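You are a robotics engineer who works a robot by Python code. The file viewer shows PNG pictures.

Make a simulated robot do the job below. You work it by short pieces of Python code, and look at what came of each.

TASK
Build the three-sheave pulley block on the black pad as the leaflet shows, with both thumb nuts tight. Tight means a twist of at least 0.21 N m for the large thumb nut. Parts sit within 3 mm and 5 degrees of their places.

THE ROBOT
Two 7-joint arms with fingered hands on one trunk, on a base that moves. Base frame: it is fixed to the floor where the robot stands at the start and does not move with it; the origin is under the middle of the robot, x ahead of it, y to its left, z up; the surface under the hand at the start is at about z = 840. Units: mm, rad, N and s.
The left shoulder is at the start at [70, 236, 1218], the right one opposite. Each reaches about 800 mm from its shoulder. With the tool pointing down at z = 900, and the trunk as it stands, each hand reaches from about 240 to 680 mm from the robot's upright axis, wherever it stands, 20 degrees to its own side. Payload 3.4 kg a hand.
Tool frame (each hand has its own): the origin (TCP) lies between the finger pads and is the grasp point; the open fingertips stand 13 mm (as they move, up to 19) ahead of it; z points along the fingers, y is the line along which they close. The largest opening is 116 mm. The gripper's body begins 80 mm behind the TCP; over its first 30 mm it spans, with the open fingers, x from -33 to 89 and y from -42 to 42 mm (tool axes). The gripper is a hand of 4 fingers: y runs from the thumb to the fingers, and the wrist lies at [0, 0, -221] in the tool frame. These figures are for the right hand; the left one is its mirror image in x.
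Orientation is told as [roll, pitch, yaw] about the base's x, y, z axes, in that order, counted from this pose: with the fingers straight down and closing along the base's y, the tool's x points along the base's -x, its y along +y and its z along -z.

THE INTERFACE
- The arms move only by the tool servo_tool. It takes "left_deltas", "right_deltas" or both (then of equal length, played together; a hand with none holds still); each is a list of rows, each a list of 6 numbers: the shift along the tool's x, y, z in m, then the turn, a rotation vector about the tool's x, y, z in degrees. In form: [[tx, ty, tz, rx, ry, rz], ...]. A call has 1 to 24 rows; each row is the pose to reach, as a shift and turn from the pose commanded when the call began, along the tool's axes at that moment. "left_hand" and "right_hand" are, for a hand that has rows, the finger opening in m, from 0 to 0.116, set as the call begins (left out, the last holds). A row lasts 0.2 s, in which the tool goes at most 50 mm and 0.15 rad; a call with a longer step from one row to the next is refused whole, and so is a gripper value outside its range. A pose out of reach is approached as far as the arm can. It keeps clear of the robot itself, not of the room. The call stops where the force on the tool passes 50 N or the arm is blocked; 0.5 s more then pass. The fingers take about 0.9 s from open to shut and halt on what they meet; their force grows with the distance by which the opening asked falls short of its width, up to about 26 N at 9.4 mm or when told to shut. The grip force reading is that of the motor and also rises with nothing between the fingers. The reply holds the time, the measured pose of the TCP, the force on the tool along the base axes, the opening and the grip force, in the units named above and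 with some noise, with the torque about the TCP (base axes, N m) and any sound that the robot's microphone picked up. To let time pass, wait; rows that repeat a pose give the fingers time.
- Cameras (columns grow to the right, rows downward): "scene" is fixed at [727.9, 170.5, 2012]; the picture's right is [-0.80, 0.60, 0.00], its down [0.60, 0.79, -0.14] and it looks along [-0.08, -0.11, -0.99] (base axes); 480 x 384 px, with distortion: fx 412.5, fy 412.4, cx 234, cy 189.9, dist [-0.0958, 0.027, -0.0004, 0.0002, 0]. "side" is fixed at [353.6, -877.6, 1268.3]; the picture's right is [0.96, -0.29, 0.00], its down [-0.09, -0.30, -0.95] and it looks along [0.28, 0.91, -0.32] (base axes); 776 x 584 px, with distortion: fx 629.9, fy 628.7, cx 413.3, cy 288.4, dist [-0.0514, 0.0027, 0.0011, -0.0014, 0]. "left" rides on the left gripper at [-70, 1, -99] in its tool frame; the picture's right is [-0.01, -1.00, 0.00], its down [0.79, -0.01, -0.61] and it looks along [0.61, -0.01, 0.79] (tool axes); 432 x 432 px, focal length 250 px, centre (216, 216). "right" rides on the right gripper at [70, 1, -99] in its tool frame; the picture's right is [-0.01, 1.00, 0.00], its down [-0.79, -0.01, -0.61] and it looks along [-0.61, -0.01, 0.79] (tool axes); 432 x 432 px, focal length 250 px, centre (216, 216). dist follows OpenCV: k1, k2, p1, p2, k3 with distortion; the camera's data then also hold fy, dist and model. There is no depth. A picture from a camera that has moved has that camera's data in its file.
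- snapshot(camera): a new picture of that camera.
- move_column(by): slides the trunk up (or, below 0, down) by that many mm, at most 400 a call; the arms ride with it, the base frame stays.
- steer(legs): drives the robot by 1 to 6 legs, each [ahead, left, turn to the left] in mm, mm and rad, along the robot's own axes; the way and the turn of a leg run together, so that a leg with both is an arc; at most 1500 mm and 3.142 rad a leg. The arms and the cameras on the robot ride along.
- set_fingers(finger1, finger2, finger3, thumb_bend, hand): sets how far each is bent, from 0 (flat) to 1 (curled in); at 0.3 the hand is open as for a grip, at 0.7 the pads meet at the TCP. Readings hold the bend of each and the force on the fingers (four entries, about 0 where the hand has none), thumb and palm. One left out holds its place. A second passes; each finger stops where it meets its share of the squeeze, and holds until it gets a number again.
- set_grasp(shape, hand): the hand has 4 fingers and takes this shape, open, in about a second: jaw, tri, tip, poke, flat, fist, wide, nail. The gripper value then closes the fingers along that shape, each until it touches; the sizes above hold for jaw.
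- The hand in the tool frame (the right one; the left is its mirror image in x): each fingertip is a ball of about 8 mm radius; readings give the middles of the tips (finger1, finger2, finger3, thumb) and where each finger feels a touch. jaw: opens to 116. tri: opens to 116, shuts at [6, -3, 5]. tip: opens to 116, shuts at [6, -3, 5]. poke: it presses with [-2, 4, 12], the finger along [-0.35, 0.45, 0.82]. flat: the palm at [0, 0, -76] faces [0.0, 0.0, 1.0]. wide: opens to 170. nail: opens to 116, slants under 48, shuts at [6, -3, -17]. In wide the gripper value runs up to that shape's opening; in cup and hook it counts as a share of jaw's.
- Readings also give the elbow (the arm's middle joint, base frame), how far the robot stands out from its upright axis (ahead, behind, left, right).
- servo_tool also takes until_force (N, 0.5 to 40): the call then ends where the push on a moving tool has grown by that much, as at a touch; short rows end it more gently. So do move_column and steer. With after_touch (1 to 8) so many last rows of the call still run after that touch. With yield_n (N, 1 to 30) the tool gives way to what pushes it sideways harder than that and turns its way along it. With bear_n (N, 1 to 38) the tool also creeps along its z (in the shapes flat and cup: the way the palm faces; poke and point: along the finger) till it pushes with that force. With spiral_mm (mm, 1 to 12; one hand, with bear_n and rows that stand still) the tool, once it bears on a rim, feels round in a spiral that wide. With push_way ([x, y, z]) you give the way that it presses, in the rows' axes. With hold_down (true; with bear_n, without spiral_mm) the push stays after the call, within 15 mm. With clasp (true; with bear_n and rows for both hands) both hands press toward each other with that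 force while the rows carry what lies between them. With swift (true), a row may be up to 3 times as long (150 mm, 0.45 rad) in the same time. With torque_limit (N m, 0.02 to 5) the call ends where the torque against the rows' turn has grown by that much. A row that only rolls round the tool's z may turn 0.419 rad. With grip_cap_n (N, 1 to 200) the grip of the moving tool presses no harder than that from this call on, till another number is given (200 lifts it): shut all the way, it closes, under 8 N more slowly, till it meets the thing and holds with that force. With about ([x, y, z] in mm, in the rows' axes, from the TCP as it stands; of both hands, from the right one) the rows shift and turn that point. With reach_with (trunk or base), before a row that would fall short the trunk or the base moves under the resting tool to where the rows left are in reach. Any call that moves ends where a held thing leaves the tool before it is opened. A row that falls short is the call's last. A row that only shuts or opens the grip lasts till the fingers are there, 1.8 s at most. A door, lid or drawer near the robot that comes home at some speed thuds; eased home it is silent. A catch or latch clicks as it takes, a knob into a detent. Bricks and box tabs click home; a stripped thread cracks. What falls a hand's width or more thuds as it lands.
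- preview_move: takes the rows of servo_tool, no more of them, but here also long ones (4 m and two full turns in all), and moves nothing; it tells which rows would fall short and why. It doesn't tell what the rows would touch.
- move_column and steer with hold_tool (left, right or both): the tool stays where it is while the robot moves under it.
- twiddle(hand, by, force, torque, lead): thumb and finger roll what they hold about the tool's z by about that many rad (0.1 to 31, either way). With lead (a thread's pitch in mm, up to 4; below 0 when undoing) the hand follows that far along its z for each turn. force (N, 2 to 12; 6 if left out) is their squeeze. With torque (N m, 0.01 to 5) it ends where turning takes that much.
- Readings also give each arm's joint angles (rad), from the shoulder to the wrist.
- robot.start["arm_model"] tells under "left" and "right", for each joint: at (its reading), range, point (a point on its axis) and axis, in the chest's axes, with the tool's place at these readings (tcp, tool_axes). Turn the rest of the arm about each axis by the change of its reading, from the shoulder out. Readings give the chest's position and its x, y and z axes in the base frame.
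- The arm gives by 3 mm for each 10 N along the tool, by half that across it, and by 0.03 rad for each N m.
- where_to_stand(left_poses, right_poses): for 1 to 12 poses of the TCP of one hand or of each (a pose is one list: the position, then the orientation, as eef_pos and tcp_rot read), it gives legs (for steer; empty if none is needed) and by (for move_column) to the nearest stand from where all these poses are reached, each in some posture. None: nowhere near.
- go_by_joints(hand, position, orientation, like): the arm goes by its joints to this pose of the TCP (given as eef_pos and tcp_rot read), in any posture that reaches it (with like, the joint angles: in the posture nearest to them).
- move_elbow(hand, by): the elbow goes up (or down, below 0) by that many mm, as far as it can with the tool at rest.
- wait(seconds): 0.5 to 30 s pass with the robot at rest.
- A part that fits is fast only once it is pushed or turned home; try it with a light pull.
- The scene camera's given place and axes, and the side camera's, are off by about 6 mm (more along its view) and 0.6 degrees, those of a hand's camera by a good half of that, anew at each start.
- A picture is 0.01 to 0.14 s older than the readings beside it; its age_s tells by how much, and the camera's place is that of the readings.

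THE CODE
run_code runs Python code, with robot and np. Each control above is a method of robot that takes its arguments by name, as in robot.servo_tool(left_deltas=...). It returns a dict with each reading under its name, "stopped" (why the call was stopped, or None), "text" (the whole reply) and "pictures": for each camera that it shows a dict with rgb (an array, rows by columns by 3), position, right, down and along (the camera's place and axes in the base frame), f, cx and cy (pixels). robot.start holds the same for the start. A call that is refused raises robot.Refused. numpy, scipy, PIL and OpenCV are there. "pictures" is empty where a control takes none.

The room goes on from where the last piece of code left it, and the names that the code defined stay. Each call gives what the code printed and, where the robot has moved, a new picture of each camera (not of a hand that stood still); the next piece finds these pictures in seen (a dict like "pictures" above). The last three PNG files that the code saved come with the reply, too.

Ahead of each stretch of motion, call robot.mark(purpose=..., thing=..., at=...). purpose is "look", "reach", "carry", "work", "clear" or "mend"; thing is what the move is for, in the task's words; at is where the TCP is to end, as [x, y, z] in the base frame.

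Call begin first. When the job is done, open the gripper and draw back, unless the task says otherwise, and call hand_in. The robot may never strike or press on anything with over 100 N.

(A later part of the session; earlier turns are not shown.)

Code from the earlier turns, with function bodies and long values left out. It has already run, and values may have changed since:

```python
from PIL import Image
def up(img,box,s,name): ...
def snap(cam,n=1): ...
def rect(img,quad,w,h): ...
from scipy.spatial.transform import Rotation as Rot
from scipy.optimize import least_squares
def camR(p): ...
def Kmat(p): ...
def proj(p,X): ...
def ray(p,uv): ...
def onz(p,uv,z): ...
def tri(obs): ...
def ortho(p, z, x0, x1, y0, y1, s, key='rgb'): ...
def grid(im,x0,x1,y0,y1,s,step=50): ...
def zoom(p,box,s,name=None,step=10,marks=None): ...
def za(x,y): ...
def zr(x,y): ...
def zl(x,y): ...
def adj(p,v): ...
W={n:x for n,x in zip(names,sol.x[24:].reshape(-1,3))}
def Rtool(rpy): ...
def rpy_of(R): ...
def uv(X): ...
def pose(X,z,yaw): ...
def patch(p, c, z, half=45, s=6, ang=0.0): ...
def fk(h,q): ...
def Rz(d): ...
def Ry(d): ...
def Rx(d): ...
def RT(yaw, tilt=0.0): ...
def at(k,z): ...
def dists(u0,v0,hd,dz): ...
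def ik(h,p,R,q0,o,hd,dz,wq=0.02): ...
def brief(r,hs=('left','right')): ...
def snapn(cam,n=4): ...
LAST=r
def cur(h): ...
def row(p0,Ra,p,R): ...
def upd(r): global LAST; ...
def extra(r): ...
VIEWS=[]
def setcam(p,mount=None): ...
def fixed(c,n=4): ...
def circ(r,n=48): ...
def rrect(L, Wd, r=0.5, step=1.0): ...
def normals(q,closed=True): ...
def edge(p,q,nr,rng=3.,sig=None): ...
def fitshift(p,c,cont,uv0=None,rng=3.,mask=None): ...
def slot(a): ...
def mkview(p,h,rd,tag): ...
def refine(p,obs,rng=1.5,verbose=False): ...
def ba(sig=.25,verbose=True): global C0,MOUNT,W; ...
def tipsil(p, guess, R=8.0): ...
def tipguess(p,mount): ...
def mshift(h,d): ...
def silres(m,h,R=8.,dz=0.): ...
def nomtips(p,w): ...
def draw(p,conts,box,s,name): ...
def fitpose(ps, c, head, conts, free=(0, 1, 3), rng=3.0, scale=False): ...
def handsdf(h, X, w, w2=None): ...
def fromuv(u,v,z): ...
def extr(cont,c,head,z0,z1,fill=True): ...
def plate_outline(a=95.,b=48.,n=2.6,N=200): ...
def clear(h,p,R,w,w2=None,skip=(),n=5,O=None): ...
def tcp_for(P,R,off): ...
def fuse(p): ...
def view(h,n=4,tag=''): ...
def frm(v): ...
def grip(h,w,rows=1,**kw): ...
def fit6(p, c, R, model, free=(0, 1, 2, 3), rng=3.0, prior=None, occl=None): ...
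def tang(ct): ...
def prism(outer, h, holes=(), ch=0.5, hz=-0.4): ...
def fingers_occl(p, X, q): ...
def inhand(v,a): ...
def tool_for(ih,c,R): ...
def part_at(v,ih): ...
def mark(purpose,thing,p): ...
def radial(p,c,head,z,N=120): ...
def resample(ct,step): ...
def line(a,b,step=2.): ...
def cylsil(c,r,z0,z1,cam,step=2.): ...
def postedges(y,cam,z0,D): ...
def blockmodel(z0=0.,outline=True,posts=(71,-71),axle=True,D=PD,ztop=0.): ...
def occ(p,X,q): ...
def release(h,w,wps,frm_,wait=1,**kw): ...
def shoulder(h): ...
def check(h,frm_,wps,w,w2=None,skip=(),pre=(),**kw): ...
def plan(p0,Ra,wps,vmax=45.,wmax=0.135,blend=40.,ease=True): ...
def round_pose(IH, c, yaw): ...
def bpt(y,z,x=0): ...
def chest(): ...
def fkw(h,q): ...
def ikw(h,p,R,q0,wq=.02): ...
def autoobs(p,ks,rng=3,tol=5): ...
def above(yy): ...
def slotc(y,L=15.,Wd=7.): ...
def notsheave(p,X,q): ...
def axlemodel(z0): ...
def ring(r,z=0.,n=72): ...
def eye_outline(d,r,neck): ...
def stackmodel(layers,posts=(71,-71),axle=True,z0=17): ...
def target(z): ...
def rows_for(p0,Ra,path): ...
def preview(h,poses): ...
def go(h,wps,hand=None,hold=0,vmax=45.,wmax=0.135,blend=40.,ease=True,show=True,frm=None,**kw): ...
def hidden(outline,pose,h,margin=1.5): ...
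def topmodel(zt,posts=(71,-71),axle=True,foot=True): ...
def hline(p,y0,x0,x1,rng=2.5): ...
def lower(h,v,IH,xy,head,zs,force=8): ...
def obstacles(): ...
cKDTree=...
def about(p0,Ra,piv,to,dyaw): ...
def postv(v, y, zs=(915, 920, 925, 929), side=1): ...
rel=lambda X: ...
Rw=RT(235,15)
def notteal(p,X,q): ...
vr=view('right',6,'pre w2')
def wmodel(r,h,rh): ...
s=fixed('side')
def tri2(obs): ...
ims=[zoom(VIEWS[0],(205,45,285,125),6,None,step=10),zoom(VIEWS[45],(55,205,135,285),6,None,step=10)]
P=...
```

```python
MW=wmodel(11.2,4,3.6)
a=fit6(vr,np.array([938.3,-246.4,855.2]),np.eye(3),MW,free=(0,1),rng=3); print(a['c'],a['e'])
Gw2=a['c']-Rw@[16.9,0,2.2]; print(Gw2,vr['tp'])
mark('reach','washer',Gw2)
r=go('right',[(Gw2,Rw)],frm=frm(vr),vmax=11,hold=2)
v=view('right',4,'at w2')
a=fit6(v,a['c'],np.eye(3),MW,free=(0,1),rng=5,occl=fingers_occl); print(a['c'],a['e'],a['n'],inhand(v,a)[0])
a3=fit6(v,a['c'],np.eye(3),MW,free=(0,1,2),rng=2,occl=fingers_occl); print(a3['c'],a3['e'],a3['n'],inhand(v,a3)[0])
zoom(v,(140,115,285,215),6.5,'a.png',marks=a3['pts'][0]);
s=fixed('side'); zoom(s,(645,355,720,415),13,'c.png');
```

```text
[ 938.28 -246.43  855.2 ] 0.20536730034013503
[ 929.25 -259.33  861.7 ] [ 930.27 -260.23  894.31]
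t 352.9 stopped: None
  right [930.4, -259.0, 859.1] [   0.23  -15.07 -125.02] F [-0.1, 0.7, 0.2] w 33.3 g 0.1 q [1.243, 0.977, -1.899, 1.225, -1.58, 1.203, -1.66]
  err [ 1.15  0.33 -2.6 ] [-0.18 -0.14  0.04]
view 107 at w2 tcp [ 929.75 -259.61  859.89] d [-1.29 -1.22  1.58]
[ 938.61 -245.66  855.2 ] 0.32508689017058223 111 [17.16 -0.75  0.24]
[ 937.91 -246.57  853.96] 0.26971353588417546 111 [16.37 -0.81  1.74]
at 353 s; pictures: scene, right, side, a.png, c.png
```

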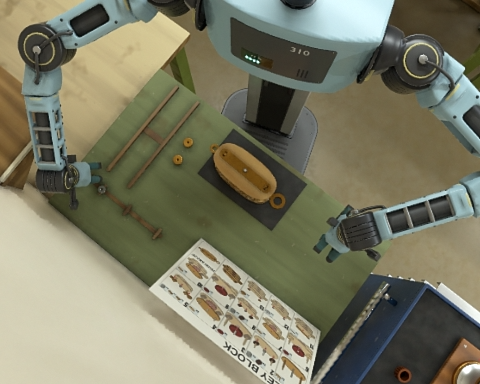

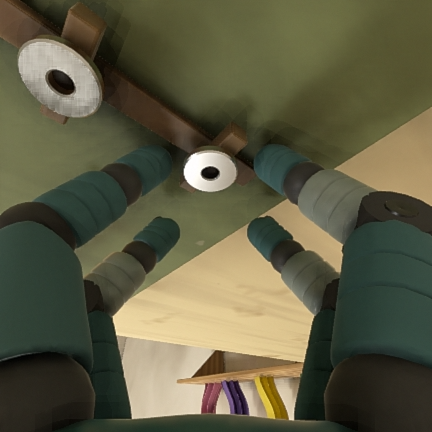

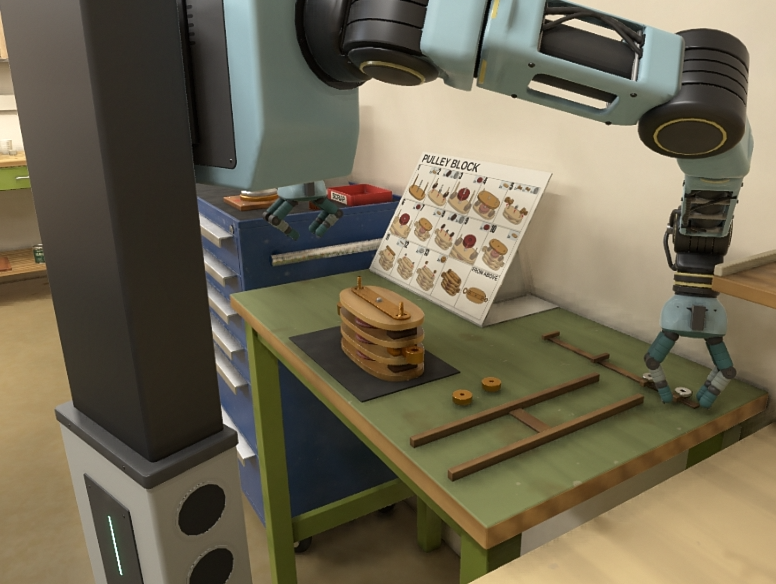

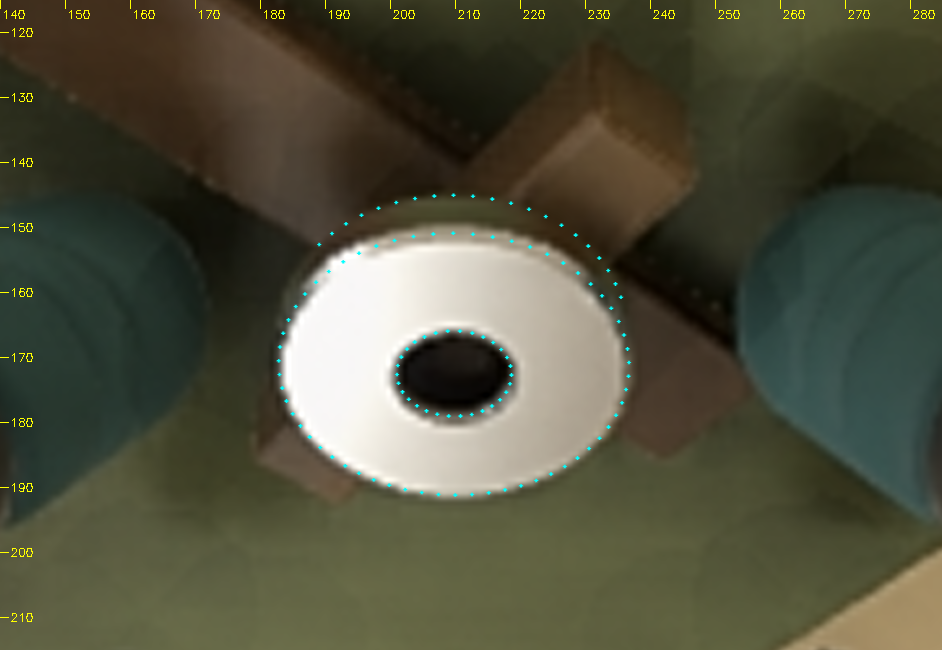

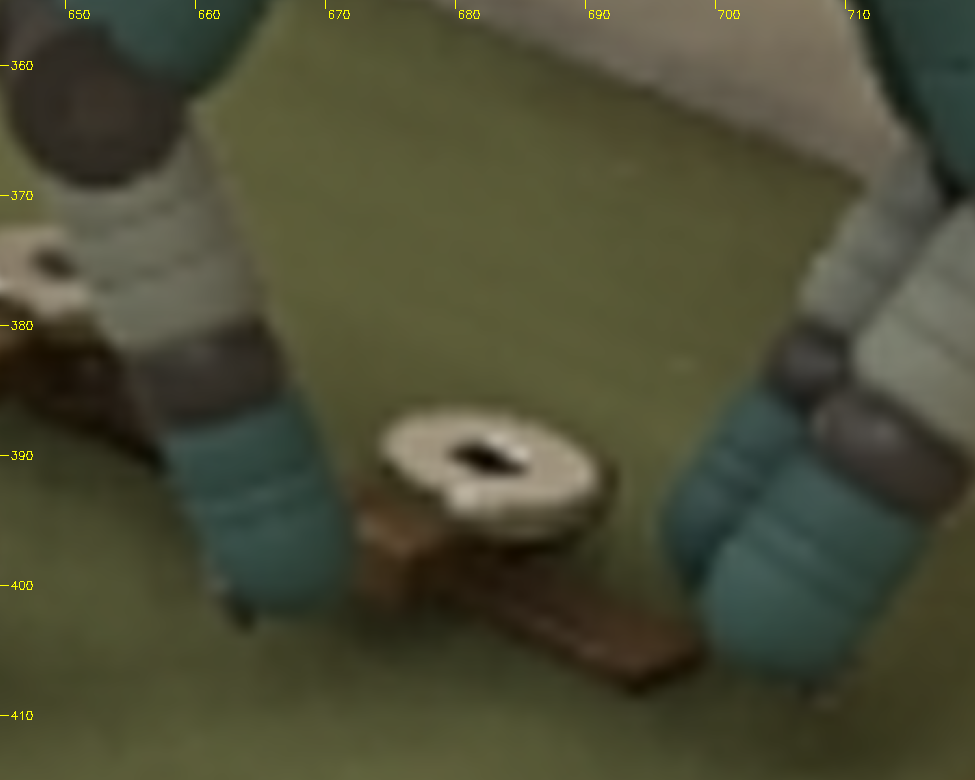

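```python
p0,Ra=frm(v); hx=Ra@[1,0,0]; hx[2]=0; hx/=np.linalg.norm(hx)
d=-0.9*hx+[0,0,1.2]+Ra@[0,-0.5,0]
r=upd(robot.servo_tool(right_deltas=rows_for(p0,Ra,[(p0+d,Ra)]))); brief(r,['right'])
r=grip('right',13,grip_cap_n=9)
v=view('right',4,'grip w2')
a3=fit6(v,a3['c']+[0,0,.6],np.eye(3),MW,free=(0,1,2),rng=4,occl=fingers_occl); print(a3['c'],a3['e'],a3['n'],inhand(v,a3)[0])
a5=fit6(v,a3['c'],np.eye(3),MW,free=(0,1,2,4,5),rng=2,occl=fingers_occl); print(a5['c'],a5['x'],a5['e'],inhand(v,a5)[0]); print(r['right_touch'])
zoom(v,(140,115,285,215),6.5,'a.png',marks=a5['pts'][0]);
```

```text
t 354.3 stopped: None
  right [929.3, -261.2, 861.2] [   0.23  -14.95 -125.02] F [-0.7, -0.1, 0.1] w 33.3 g 0.2 q [1.244, 0.984, -1.901, 1.232, -1.581, 1.203, -1.658]
t 355.7 stopped: None
  right [929.0, -260.8, 861.3] [   0.23  -14.95 -125.02] F [-0.3, 1.0, -0.2] w 15.0 g 3.3 q [1.244, 0.983, -1.901, 1.234, -1.581, 1.203, -1.658]
  tips [[19.3, 13.3, 2.9], [-18.9, 9.5, 1.9], [-19.5, -10.1, 1.8], [19.1, -13.3, 3.9]] ff [0.9, 0.0, 0.0, 0.1, 1.6, 0.1]
  > right joints allow a turn about the tool's z of: [4.538, -1.222]
view 108 grip w2 tcp [ 928.95 -260.75  861.34] d [-0.11  0.1   0.08]
[ 935.04 -248.2   850.29] 0.18471025305541836 63 [16.17 -2.25  7.1 ]
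[ 932.46 -251.35  845.35] [-2.59 -3.15 -4.94  0.   -5.25  1.01] 0.19305447687185517 [13.51 -2.57 12.92]
[[22.8, 7.5, 2.6], None, None, [16.6, -8.4, 4.9]]
at 356 s; pictures: scene, right, side, a.png
```

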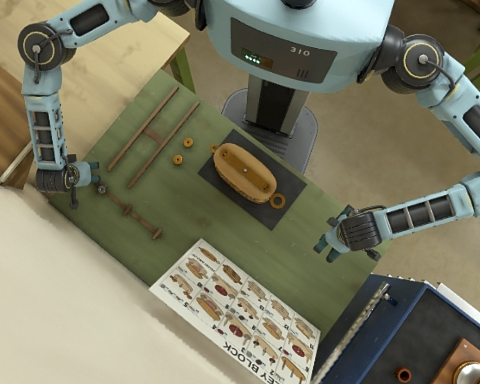

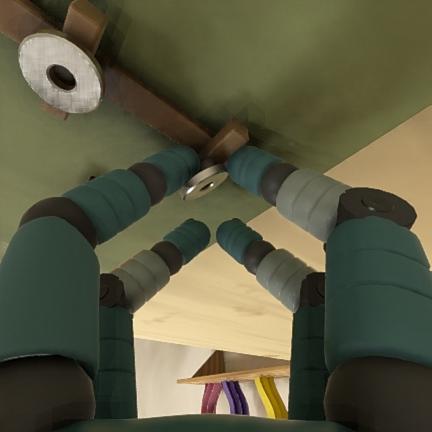

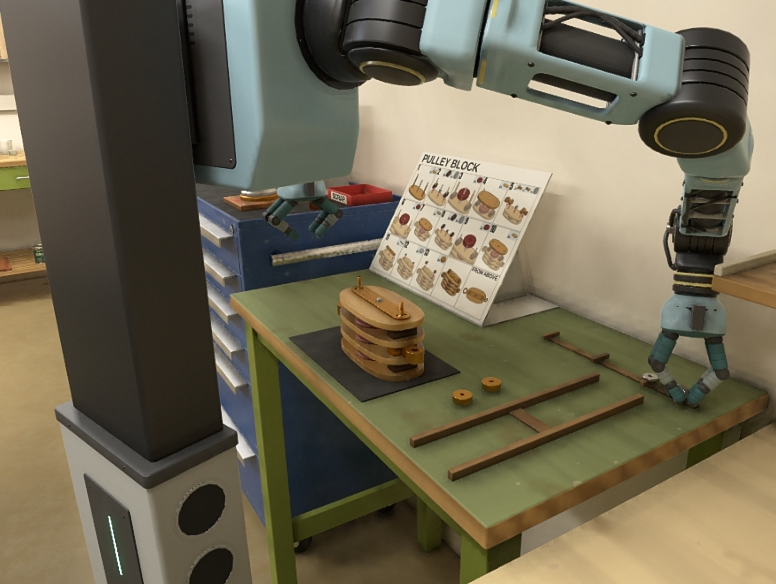

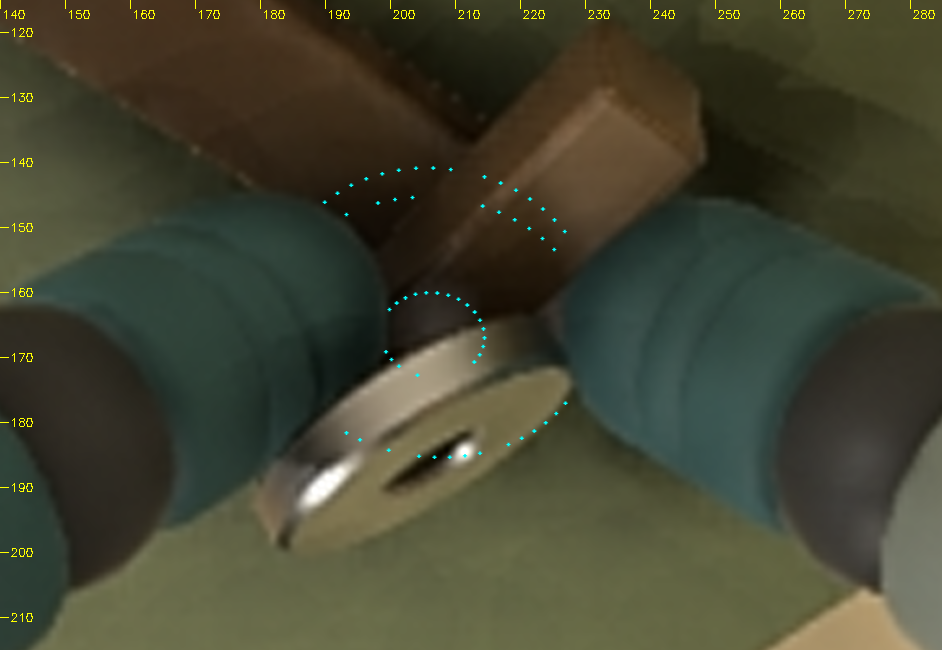

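```python
v=view('right',8,'w2 tipped')
g=lambda p,k=1.8,gm=.7:np.clip(255*(np.clip(p['f32']*k/255,0,1))**gm,0,255).astype(np.uint8)
zoom(g(v,1.3),(165,115,260,210),10,'a.png',step=5);
s=fixed('side',8); zoom(g(s,1.3),(655,365,715,415),16,'c.png',step=5);
zoom(g(VIEWS[107],1.3),(165,115,260,210),10,'b.png',step=5);
```

```text
view 109 w2 tipped tcp [ 928.95 -260.75  861.34] d [-0.11  0.1   0.08]
at 356 s; pictures: a.png, c.png, b.png
```

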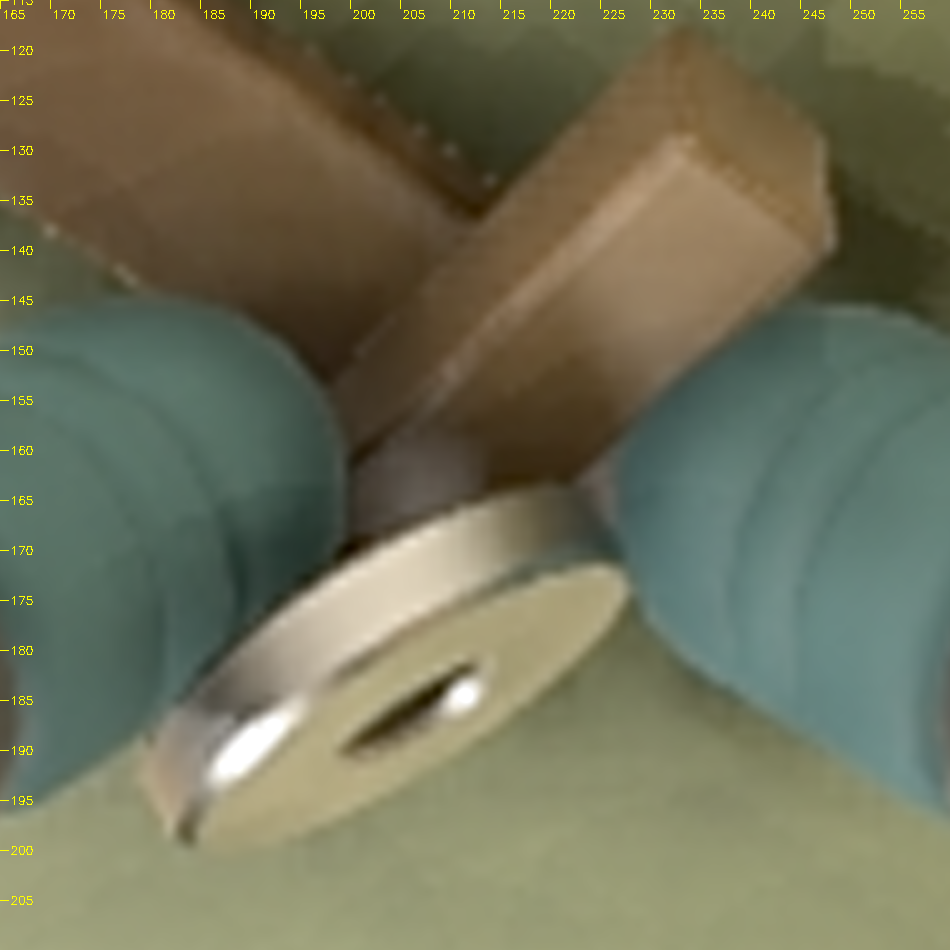

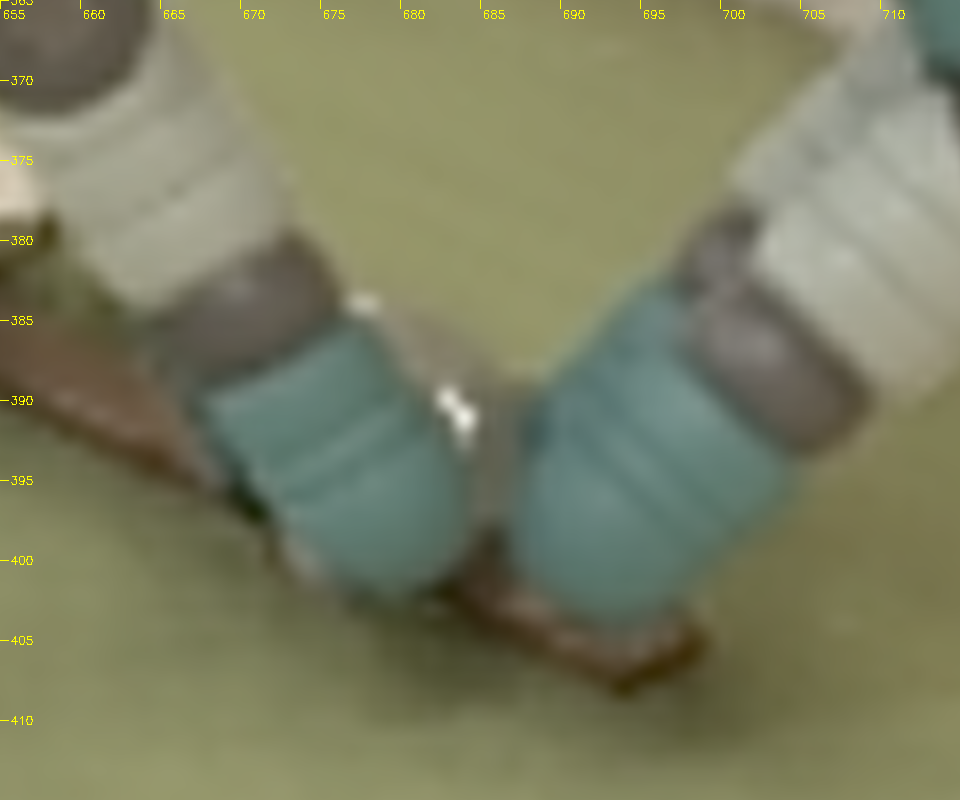

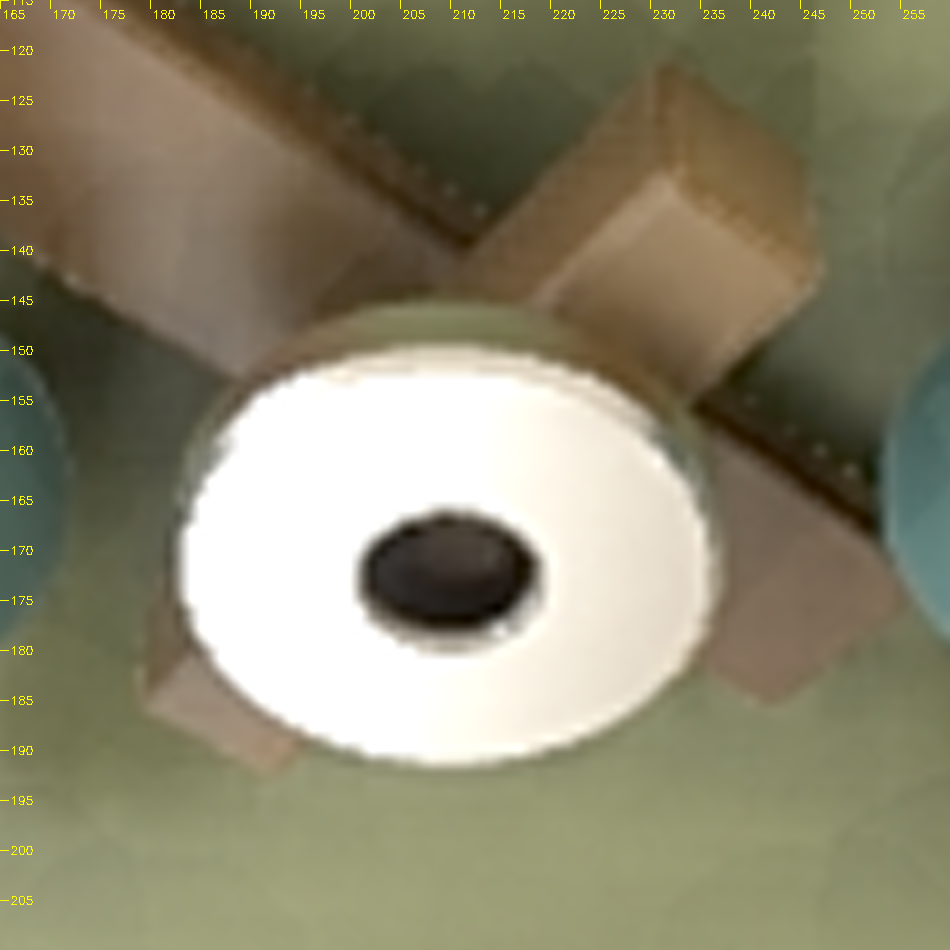

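```python
best=[]
for rw in (11.,11.2):
  MW=wmodel(rw,4,3.6)
  for ang in (25,35,45):
    for axd in (-15,0,15):
        ax=Rz(14.8+axd)@[1,0,0]; R_=Rot.from_rotvec(np.radians(ang)*ax).as_matrix()
        o=v['position']; d=onz(v,[205.7,186],0.)-o; d/=np.linalg.norm(d)
        a=fit6(v,o+d*106,R_,MW,free=(0,1,2,4,5),rng=5); best.append((a['e']-a['n']*.001,rw,a))
best.sort(key=lambda x:x[0])
for e,rw,a in best[:4]: n=a['R'][:,2]; print(rw,round(a['e'],2),a['n'],uv(a['c']),'normal',np.round(uv(n),2),'inhand',inhand(v,a)[0],np.round(v['tR'].T@n,2))
aT=best[0][2]; zoom(g(v,1.3),(165,115,260,210),10,'a.png',step=5,marks=aT['pts'][0]);
print('bar corner top',tri2([(VIEWS[106],[226.3,88.3]),(VIEWS[107],[231.8,132.8]),(v,[233,129.3])]))
print('bar corner foot',tri2([(VIEWS[106],[227,80.5]),(VIEWS[107],[231.5,121]),(v,[233.3,117.8])]))
print('hole',tri2([(VIEWS[106],[209,125]),(VIEWS[107],[210,172.5])]))
for t in v['tips']: print(uv(v['tp']+v['tR']@t))
for t in ([22.8,7.5,2.6],[16.6,-8.4,4.9]): print('touch',uv(v['tp']+v['tR']@np.array(t)))
```

```text
11.0 0.22 106 [ 840.64 -477.87  860.71] normal [ 0.07 -0.55  0.83] inhand [14.38 -3.04 -3.21] [-0.5   0.47 -0.72]
11.0 0.23 110 [ 835.98 -482.72  855.86] normal [ 0.01 -0.66  0.76] inhand [ 9.17 -2.35  3.21] [-0.59  0.51 -0.62]
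11.0 0.25 111 [ 837.5  -481.19  858.19] normal [-0.   -0.66  0.75] inhand [10.64 -2.53  0.4 ] [-0.61  0.5  -0.62]
11.0 0.23 91 [ 834.23 -484.03  850.62] normal [ 0.09 -0.5   0.86] inhand [ 8.42 -2.5   8.83] [-0.46  0.45 -0.76]
bar corner top (array([ 953.91, -238.72,  849.99]), [array([0.4 , 0.05]), array([0.48, 1.07]), array([-0.78, -1.12])])
bar corner foot (array([ 954.22, -239.02,  842.22]), [array([-0.  ,  0.08]), array([0.92, 1.07]), array([-0.93, -1.15])])
hole (array([ 937.21, -247.73,  852.15]), [array([-0.19, -0.  ]), array([ 0.14, -0.  ])])
[ 853.62 -488.33  853.58]
[ 823.14 -509.03  864.42]
[ 810.08 -494.4   864.61]
[ 836.12 -468.29  852.59]
touch [ 852.52 -481.67  852.95]
touch [ 837.24 -473.76  852.29]
at 356 s; pictures: a.png
```

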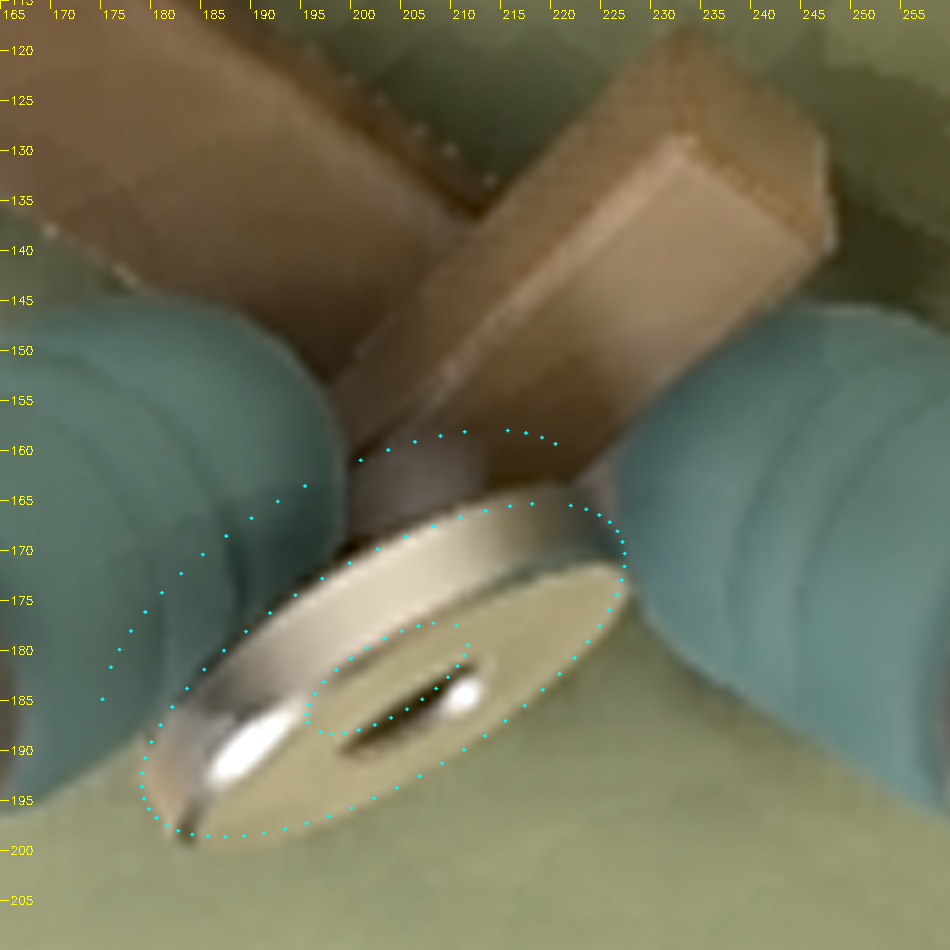

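```python
top=np.array([[228,174.5],[224,171.2],[216,172.8],[205,178],[196,184.6],[184.5,199],[190,200.2],[200,197],[210,191.5],[220,184]])
bot=np.array([[221,163.4],[212,165],[203,168.6],[195,174],[187,181],[181,188]])
th=np.linspace(0,2*np.pi,400); C=np.c_[np.cos(th),np.sin(th),0*th]
def res(x,rw=11.):
    R_=Rot.from_rotvec([x[3],x[4],0]).as_matrix(); c=x[:3]
    A=proj(v,c+(C*(rw-.5))@R_.T); B=proj(v,c+(C*(rw-.15)+[0,0,-3.7])@R_.T)
    return np.r_[cKDTree(A).query(top)[0],cKDTree(B).query(bot)[0],proj(v,(c-R_[:,2]*.2)[None])[0]-[206.3,186]]
o=v['position']; d=onz(v,[206.3,186],0.)-o; d/=np.linalg.norm(d)
S=sorted([least_squares(res,np.r_[o+d*104,np.radians(an)*np.cos(ph_),np.radians(an)*np.sin(ph_)],diff_step=1e-4,x_scale=[1,1,1,.05,.05]) for an in (35,50) for ph_ in (0,.26,.5)],key=lambda s_:s_.cost)
x=S[0].x; R_=Rot.from_rotvec([x[3],x[4],0]).as_matrix(); print(S[0].cost,uv(x[:3]),'normal',uv(R_[:,2]),np.degrees(np.arccos(R_[2,2])),'centre of mass',uv(x[:3]-2*R_[:,2]))
rim=np.vstack([x[:3]+(C*11+[0,0,z])@R_.T for z in (0,-4)]); U_=np.array([uv(p) for p in rim]); print('lowest',U_[U_[:,2].argmin()],'highest',U_[U_[:,2].argmax()])
disc=np.vstack([x[:3]+(C*rr+[0,0,z])@R_.T for z in (0,-2,-4) for rr in (4,6,8,10,11)])
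for t in ([19.1,13.3,3.6],[19.1,-13.3,3.6]): P_=v['tp']+v['tR']@np.array(t); dd=np.linalg.norm(disc-P_,axis=1); print(uv(P_),dd.min(),uv(disc[dd.argmin()]))
zoom(g(v,1.3),(165,115,260,210),10,'a.png',step=5,marks=proj(v,rim[::8]));
```

```text
1.0110810855533787 [ 836.97 -482.02  856.97] normal [ 0.04 -0.65  0.76] 40.34195695343915 centre of mass [ 836.89 -480.73  855.45]
lowest [ 837.24 -487.81  846.8 ] highest [ 836.46 -473.65  864.09]
[ 853.33 -488.57  852.96] 7.216144371715067 [ 846.96 -485.27  853.72]
[ 836.18 -468.24  852.88] 8.049788636420017 [ 836.45 -473.35  859.1 ]
at 356 s; pictures: a.png
```

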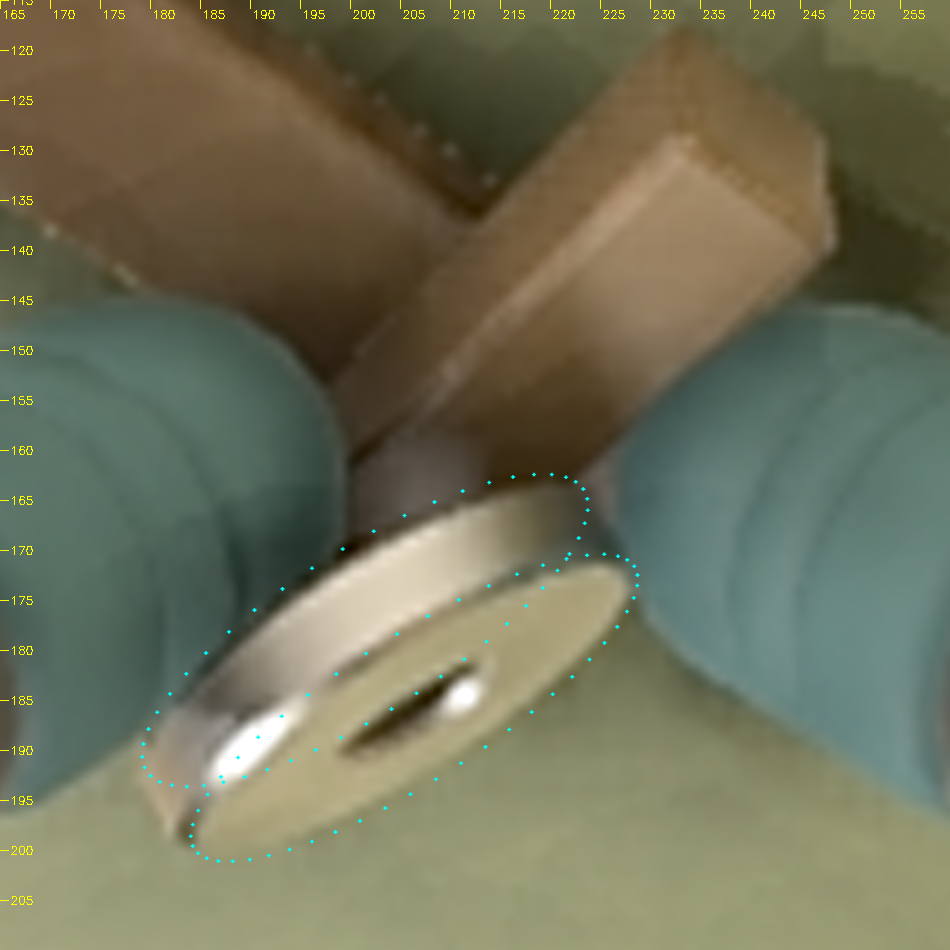

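```python
print(LAST['right_bend'])
mark('mend','washer',v['tp'])
tb=LAST['right_bend'][3]
r=upd(robot.set_fingers(thumb_bend=round(tb-0.02,3),hand='right')); brief(r,['right']); print(r['right_bend'],r['right_fingertips'],r['right_finger forces'])
v=view('right',4,'w2 easing')
zoom(g(v,1.3),(150,115,270,215),8,'a.png',step=5);
```

```text
[0.67, 0.7, 0.7, 0.65]
t 356.8 stopped: None
  right [929.4, -261.3, 861.6] [   0.23  -14.95 -125.02] F [-0.6, 0.4, 0.4] w 15.4 g 0.1 q [1.246, 0.984, -1.901, 1.234, -1.581, 1.204, -1.658]
[0.66, 0.7, 0.7, 0.63] [[19.1, 14.0, 4.7], [-18.8, 9.6, 2.2], [-19.2, -9.8, 3.1], [19.7, -16.1, 3.6]] [0.1, 0.0, 0.0, 0.1, 0.1, 0.0]
view 110 w2 easing tcp [ 929.35 -261.26  861.64] d [-0.09  0.09  0.08]
at 357 s; pictures: scene, side, a.png
```

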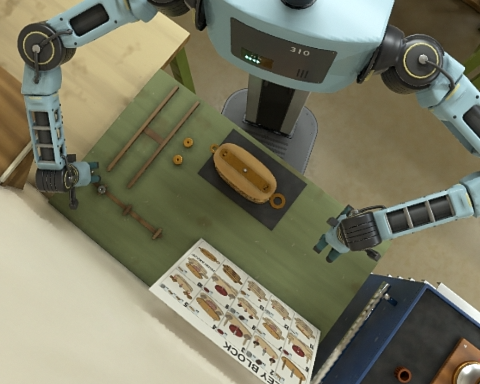

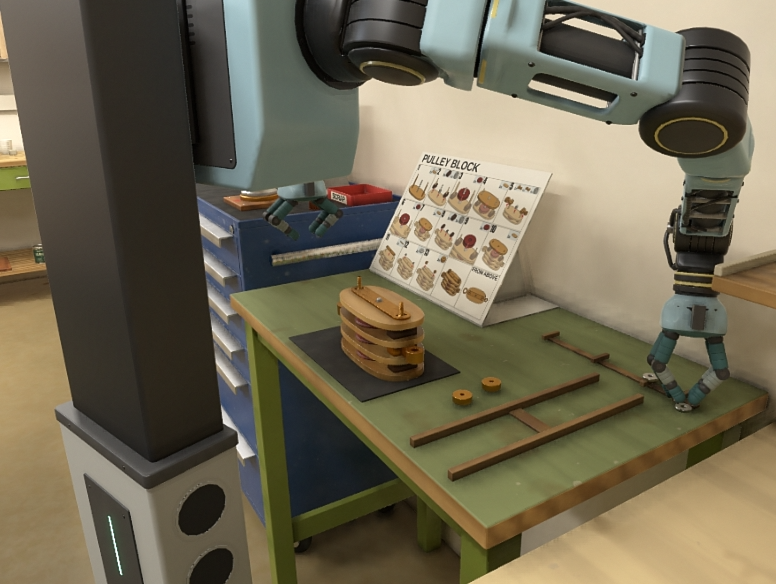

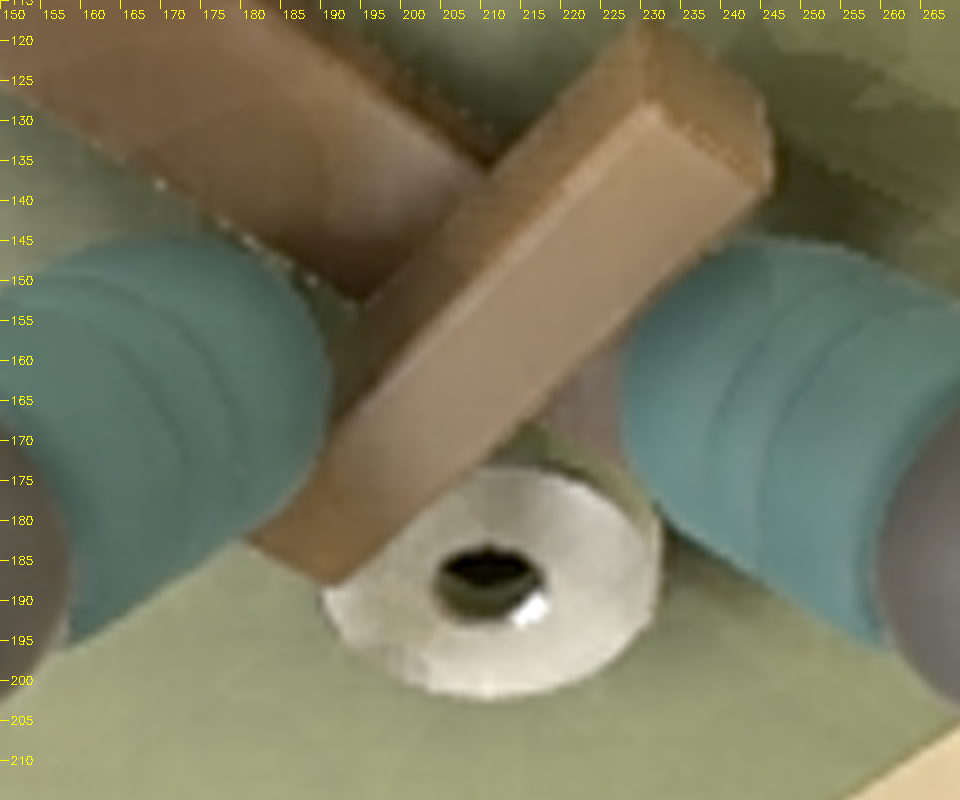

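```python
MW=wmodel(11.,4,3.6)
c0=onz(v,[211.3,188],844.4); print(uv(c0))
notbar=lambda p,X,q:((q[:,1]-188)+(q[:,0]-192)*0.88>3)*1.
a=fit6(v,c0,np.eye(3),MW,free=(0,1),rng=3,occl=notbar); print(uv(a['c']),a['e'],a['n'])
a3=fit6(v,a['c'],np.eye(3),MW,free=(0,1,2),rng=2,occl=notbar); print(uv(a3['c']),a3['e'],a3['n'])
zoom(g(v,1.2),(170,150,250,215),10,'a.png',step=5,marks=a3['pts'][0]);
for q in ([191,188],[181,182.5],[246.5,138],[231,128]): print('bar',uv(onz(v,q,851.4)))
print('long bar end',uv(onz(VIEWS[107],[242.5,185.5],843.4)),uv(onz(VIEWS[107],[255.5,174.5],843.4)))
print('table edge',uv(onz(v,[258,215],840)),uv(onz(v,[330,162],840)))
O=obstacles()
for tilt in (10,15):
    R_=RT(235,tilt); G=a['c']-R_@[19,0,-11.5]; print(tilt,uv(G),[x for x in clear('right',G,R_,30,30,n=12,O=O) if x[2][:4] not in('dist','prox')])
s=fixed('side'); zoom(s,(620,230,776,440),5,'c.png',marks=proj(s,np.array([fromuv(750,-550,1035),fromuv(750,-550,1072),fromuv(860,-550,1035),fromuv(860,-550,1072)])));
```

```text
[ 827.29 -493.11  844.4 ]
[ 826.91 -493.2   844.4 ] 0.30711892420487863 79
[ 825.29 -494.59  842.49] 0.1667496780033048 80
bar [ 827.03 -481.35  851.4 ]
bar [ 827.07 -475.84  851.4 ]
bar [ 862.25 -481.79  851.4 ]
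bar [ 861.65 -474.44  851.4 ]
long bar end [ 839.8  -501.85  843.4 ] [ 848.88 -501.39  843.4 ]
table edge [ 823.51 -532.24  840.  ] [ 872.99 -528.12  840.  ]
10 [ 811.08 -506.57  836.37] [(16.2, 'shelf', 'joint'), (69.8, 'wall', 'cam')]
15 [ 810.61 -506.97  838.21] [(27.9, 'shelf', 'joint'), (63.9, 'wall', 'cam')]
at 357 s; pictures: a.png, c.png
```

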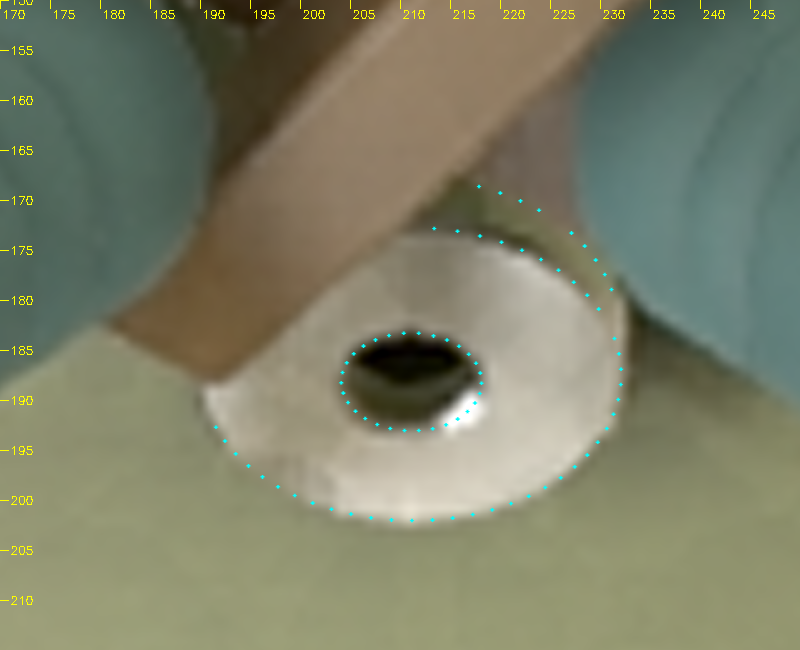

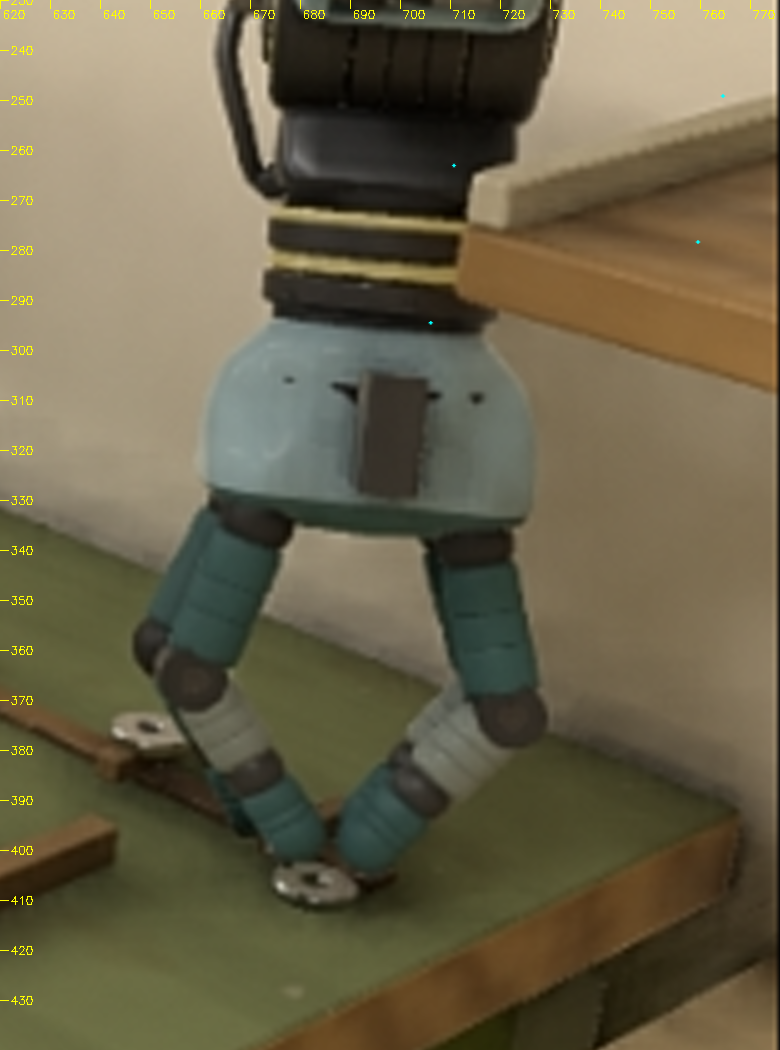

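```python
r=upd(robot.set_grasp(shape='nail',hand='right')); brief(r,['right']); print(r['right_finger forces'])
p0,Ra=frm(v); Rw=RT(234,12); wc=fromuv(826.3,-493.9,844.4)
Gw=wc+[0,0,6.3]-Rw@[19,0,-18]; print(Gw,uv(Gw))
mark('mend','washer',Gw)
path=[(p0+[0,0,3],Ra),(p0+[0,0,5],Ra),(p0+[0,0,5],Ra)]+plan(p0+[0,0,5],Ra,[(Gw+[0,0,22],Rw),(Gw+[0,0,12],Rw)],vmax=11,blend=8); path+=[path[-1]]*2
r=upd(robot.servo_tool(right_deltas=rows_for(p0,Ra,path),right_hand=.020)); brief(r,['right']); print(r['right_fingertips'])
v=view('right',6,'over w2 nail')
a=fit6(v,wc,np.eye(3),MW,free=(0,1),rng=4,occl=notteal); print(uv(a['c']),a['e'],a['n'],inhand(v,a)[0])
zoom(g(v,1.2),(145,110,285,230),7,'a.png',step=5,marks=a['pts'][0]);
```

```text
t 357.7 stopped: None
  right [931.2, -262.9, 861.9] [   0.23  -15.07 -124.9 ] F [2.0, -2.0, 0.4] w 115.4 g 0.1 q [1.244, 0.984, -1.901, 1.232, -1.583, 1.204, -1.662]
[0.0, 0.0, 3.3, 0.1, 0.1, 0.0]
[ 912.02 -284.18  837.04] [ 808.99 -508.01  837.04]
t 360.1 stopped: None
  right [909.8, -282.6, 849.2] [   0.06  -11.92 -126.11] F [-0.3, -0.3, 0.8] w 19.4 g 0.0 q [1.211, 1.101, -1.908, 1.365, -1.623, 1.103, -1.614]
[[19.0, 17.8, -16.1], [-18.6, 17.8, -17.2], [-20.0, -17.8, -17.4], [19.4, -18.2, -16.8]]
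view 111 over w2 nail tcp [ 909.68 -281.98  849.27] d [-0.24  1.24  0.14]
[ 826.38 -491.92  844.4 ] 0.25425101194816885 97 [23.74  1.65 -0.05]
at 360 s; pictures: scene, right, side, a.png
```

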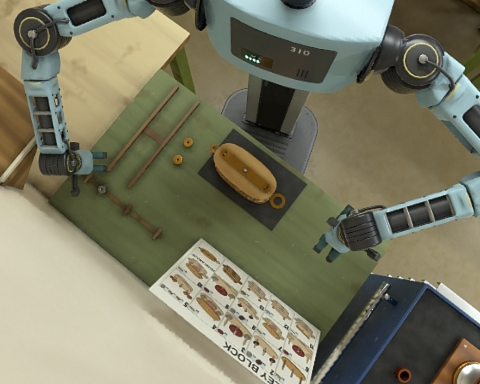

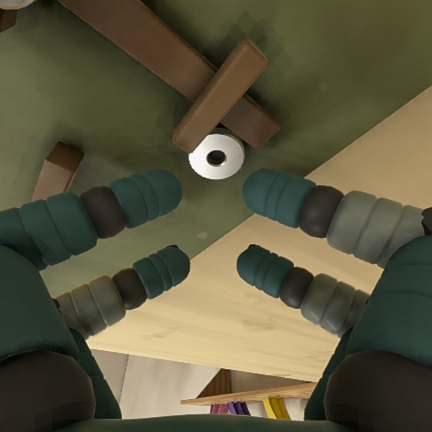

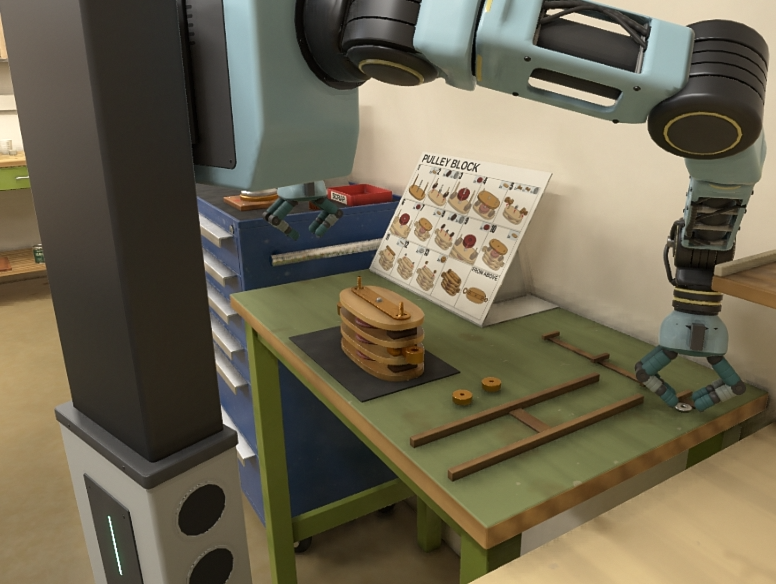

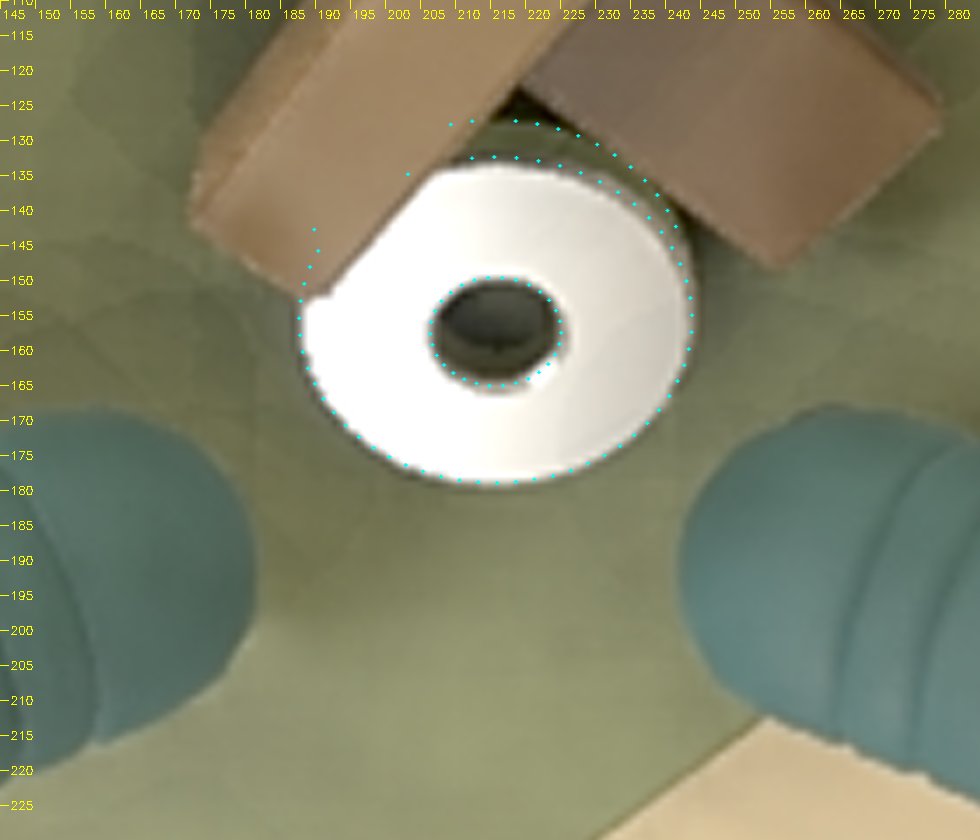

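```python
a3=fit6(v,a['c'],np.eye(3),MW,free=(0,1,2),rng=2,occl=lambda p,X,q:(q[:,1]>136-(q[:,0]-207)*1.0)*1.); print(uv(a3['c']),a3['e'])
cb=onz(v,[189,153.3],851.4); lb=onz(v,[257,148.7],843.4); print('cross corner',uv(cb),'long corner',uv(lb))
for yaw in (234,238,242):
  R_=RT(yaw,12); yy=R_@[0,1,0]; xx=np.cross(yy,[0,0,-1.]); xx=xx*np.sign(xx@(R_@[1,0,0]))
  print(yaw,'cross',round((cb-a['c'])@xx,1),round((cb-a['c'])@yy,1),'long',round((lb-a['c'])@xx,1),round((lb-a['c'])@yy,1))
# near balls in the picture
for t in ([19,17.9,-16.8],[19,-17.9,-16.8]): print(proj(v,(v['tp']+v['tR']@np.array(t))[None]))
zoom(g(v,1.5),(160,225,270,290),9,'a.png',step=5);
```

```text
[ 826.07 -492.19  843.85] 0.24513960207290475
cross corner [ 826.17 -480.26  851.4 ] long corner [ 838.8  -501.86  843.4 ]
234 cross 7.2 -9.2 long 3.4 15.5
238 cross 7.8 -8.6 long 2.3 15.7
242 cross 8.4 -8.1 long 1.2 15.9
[[263.41 191.45]]
[[158.86 192.09]]
at 360 s; pictures: a.png
```

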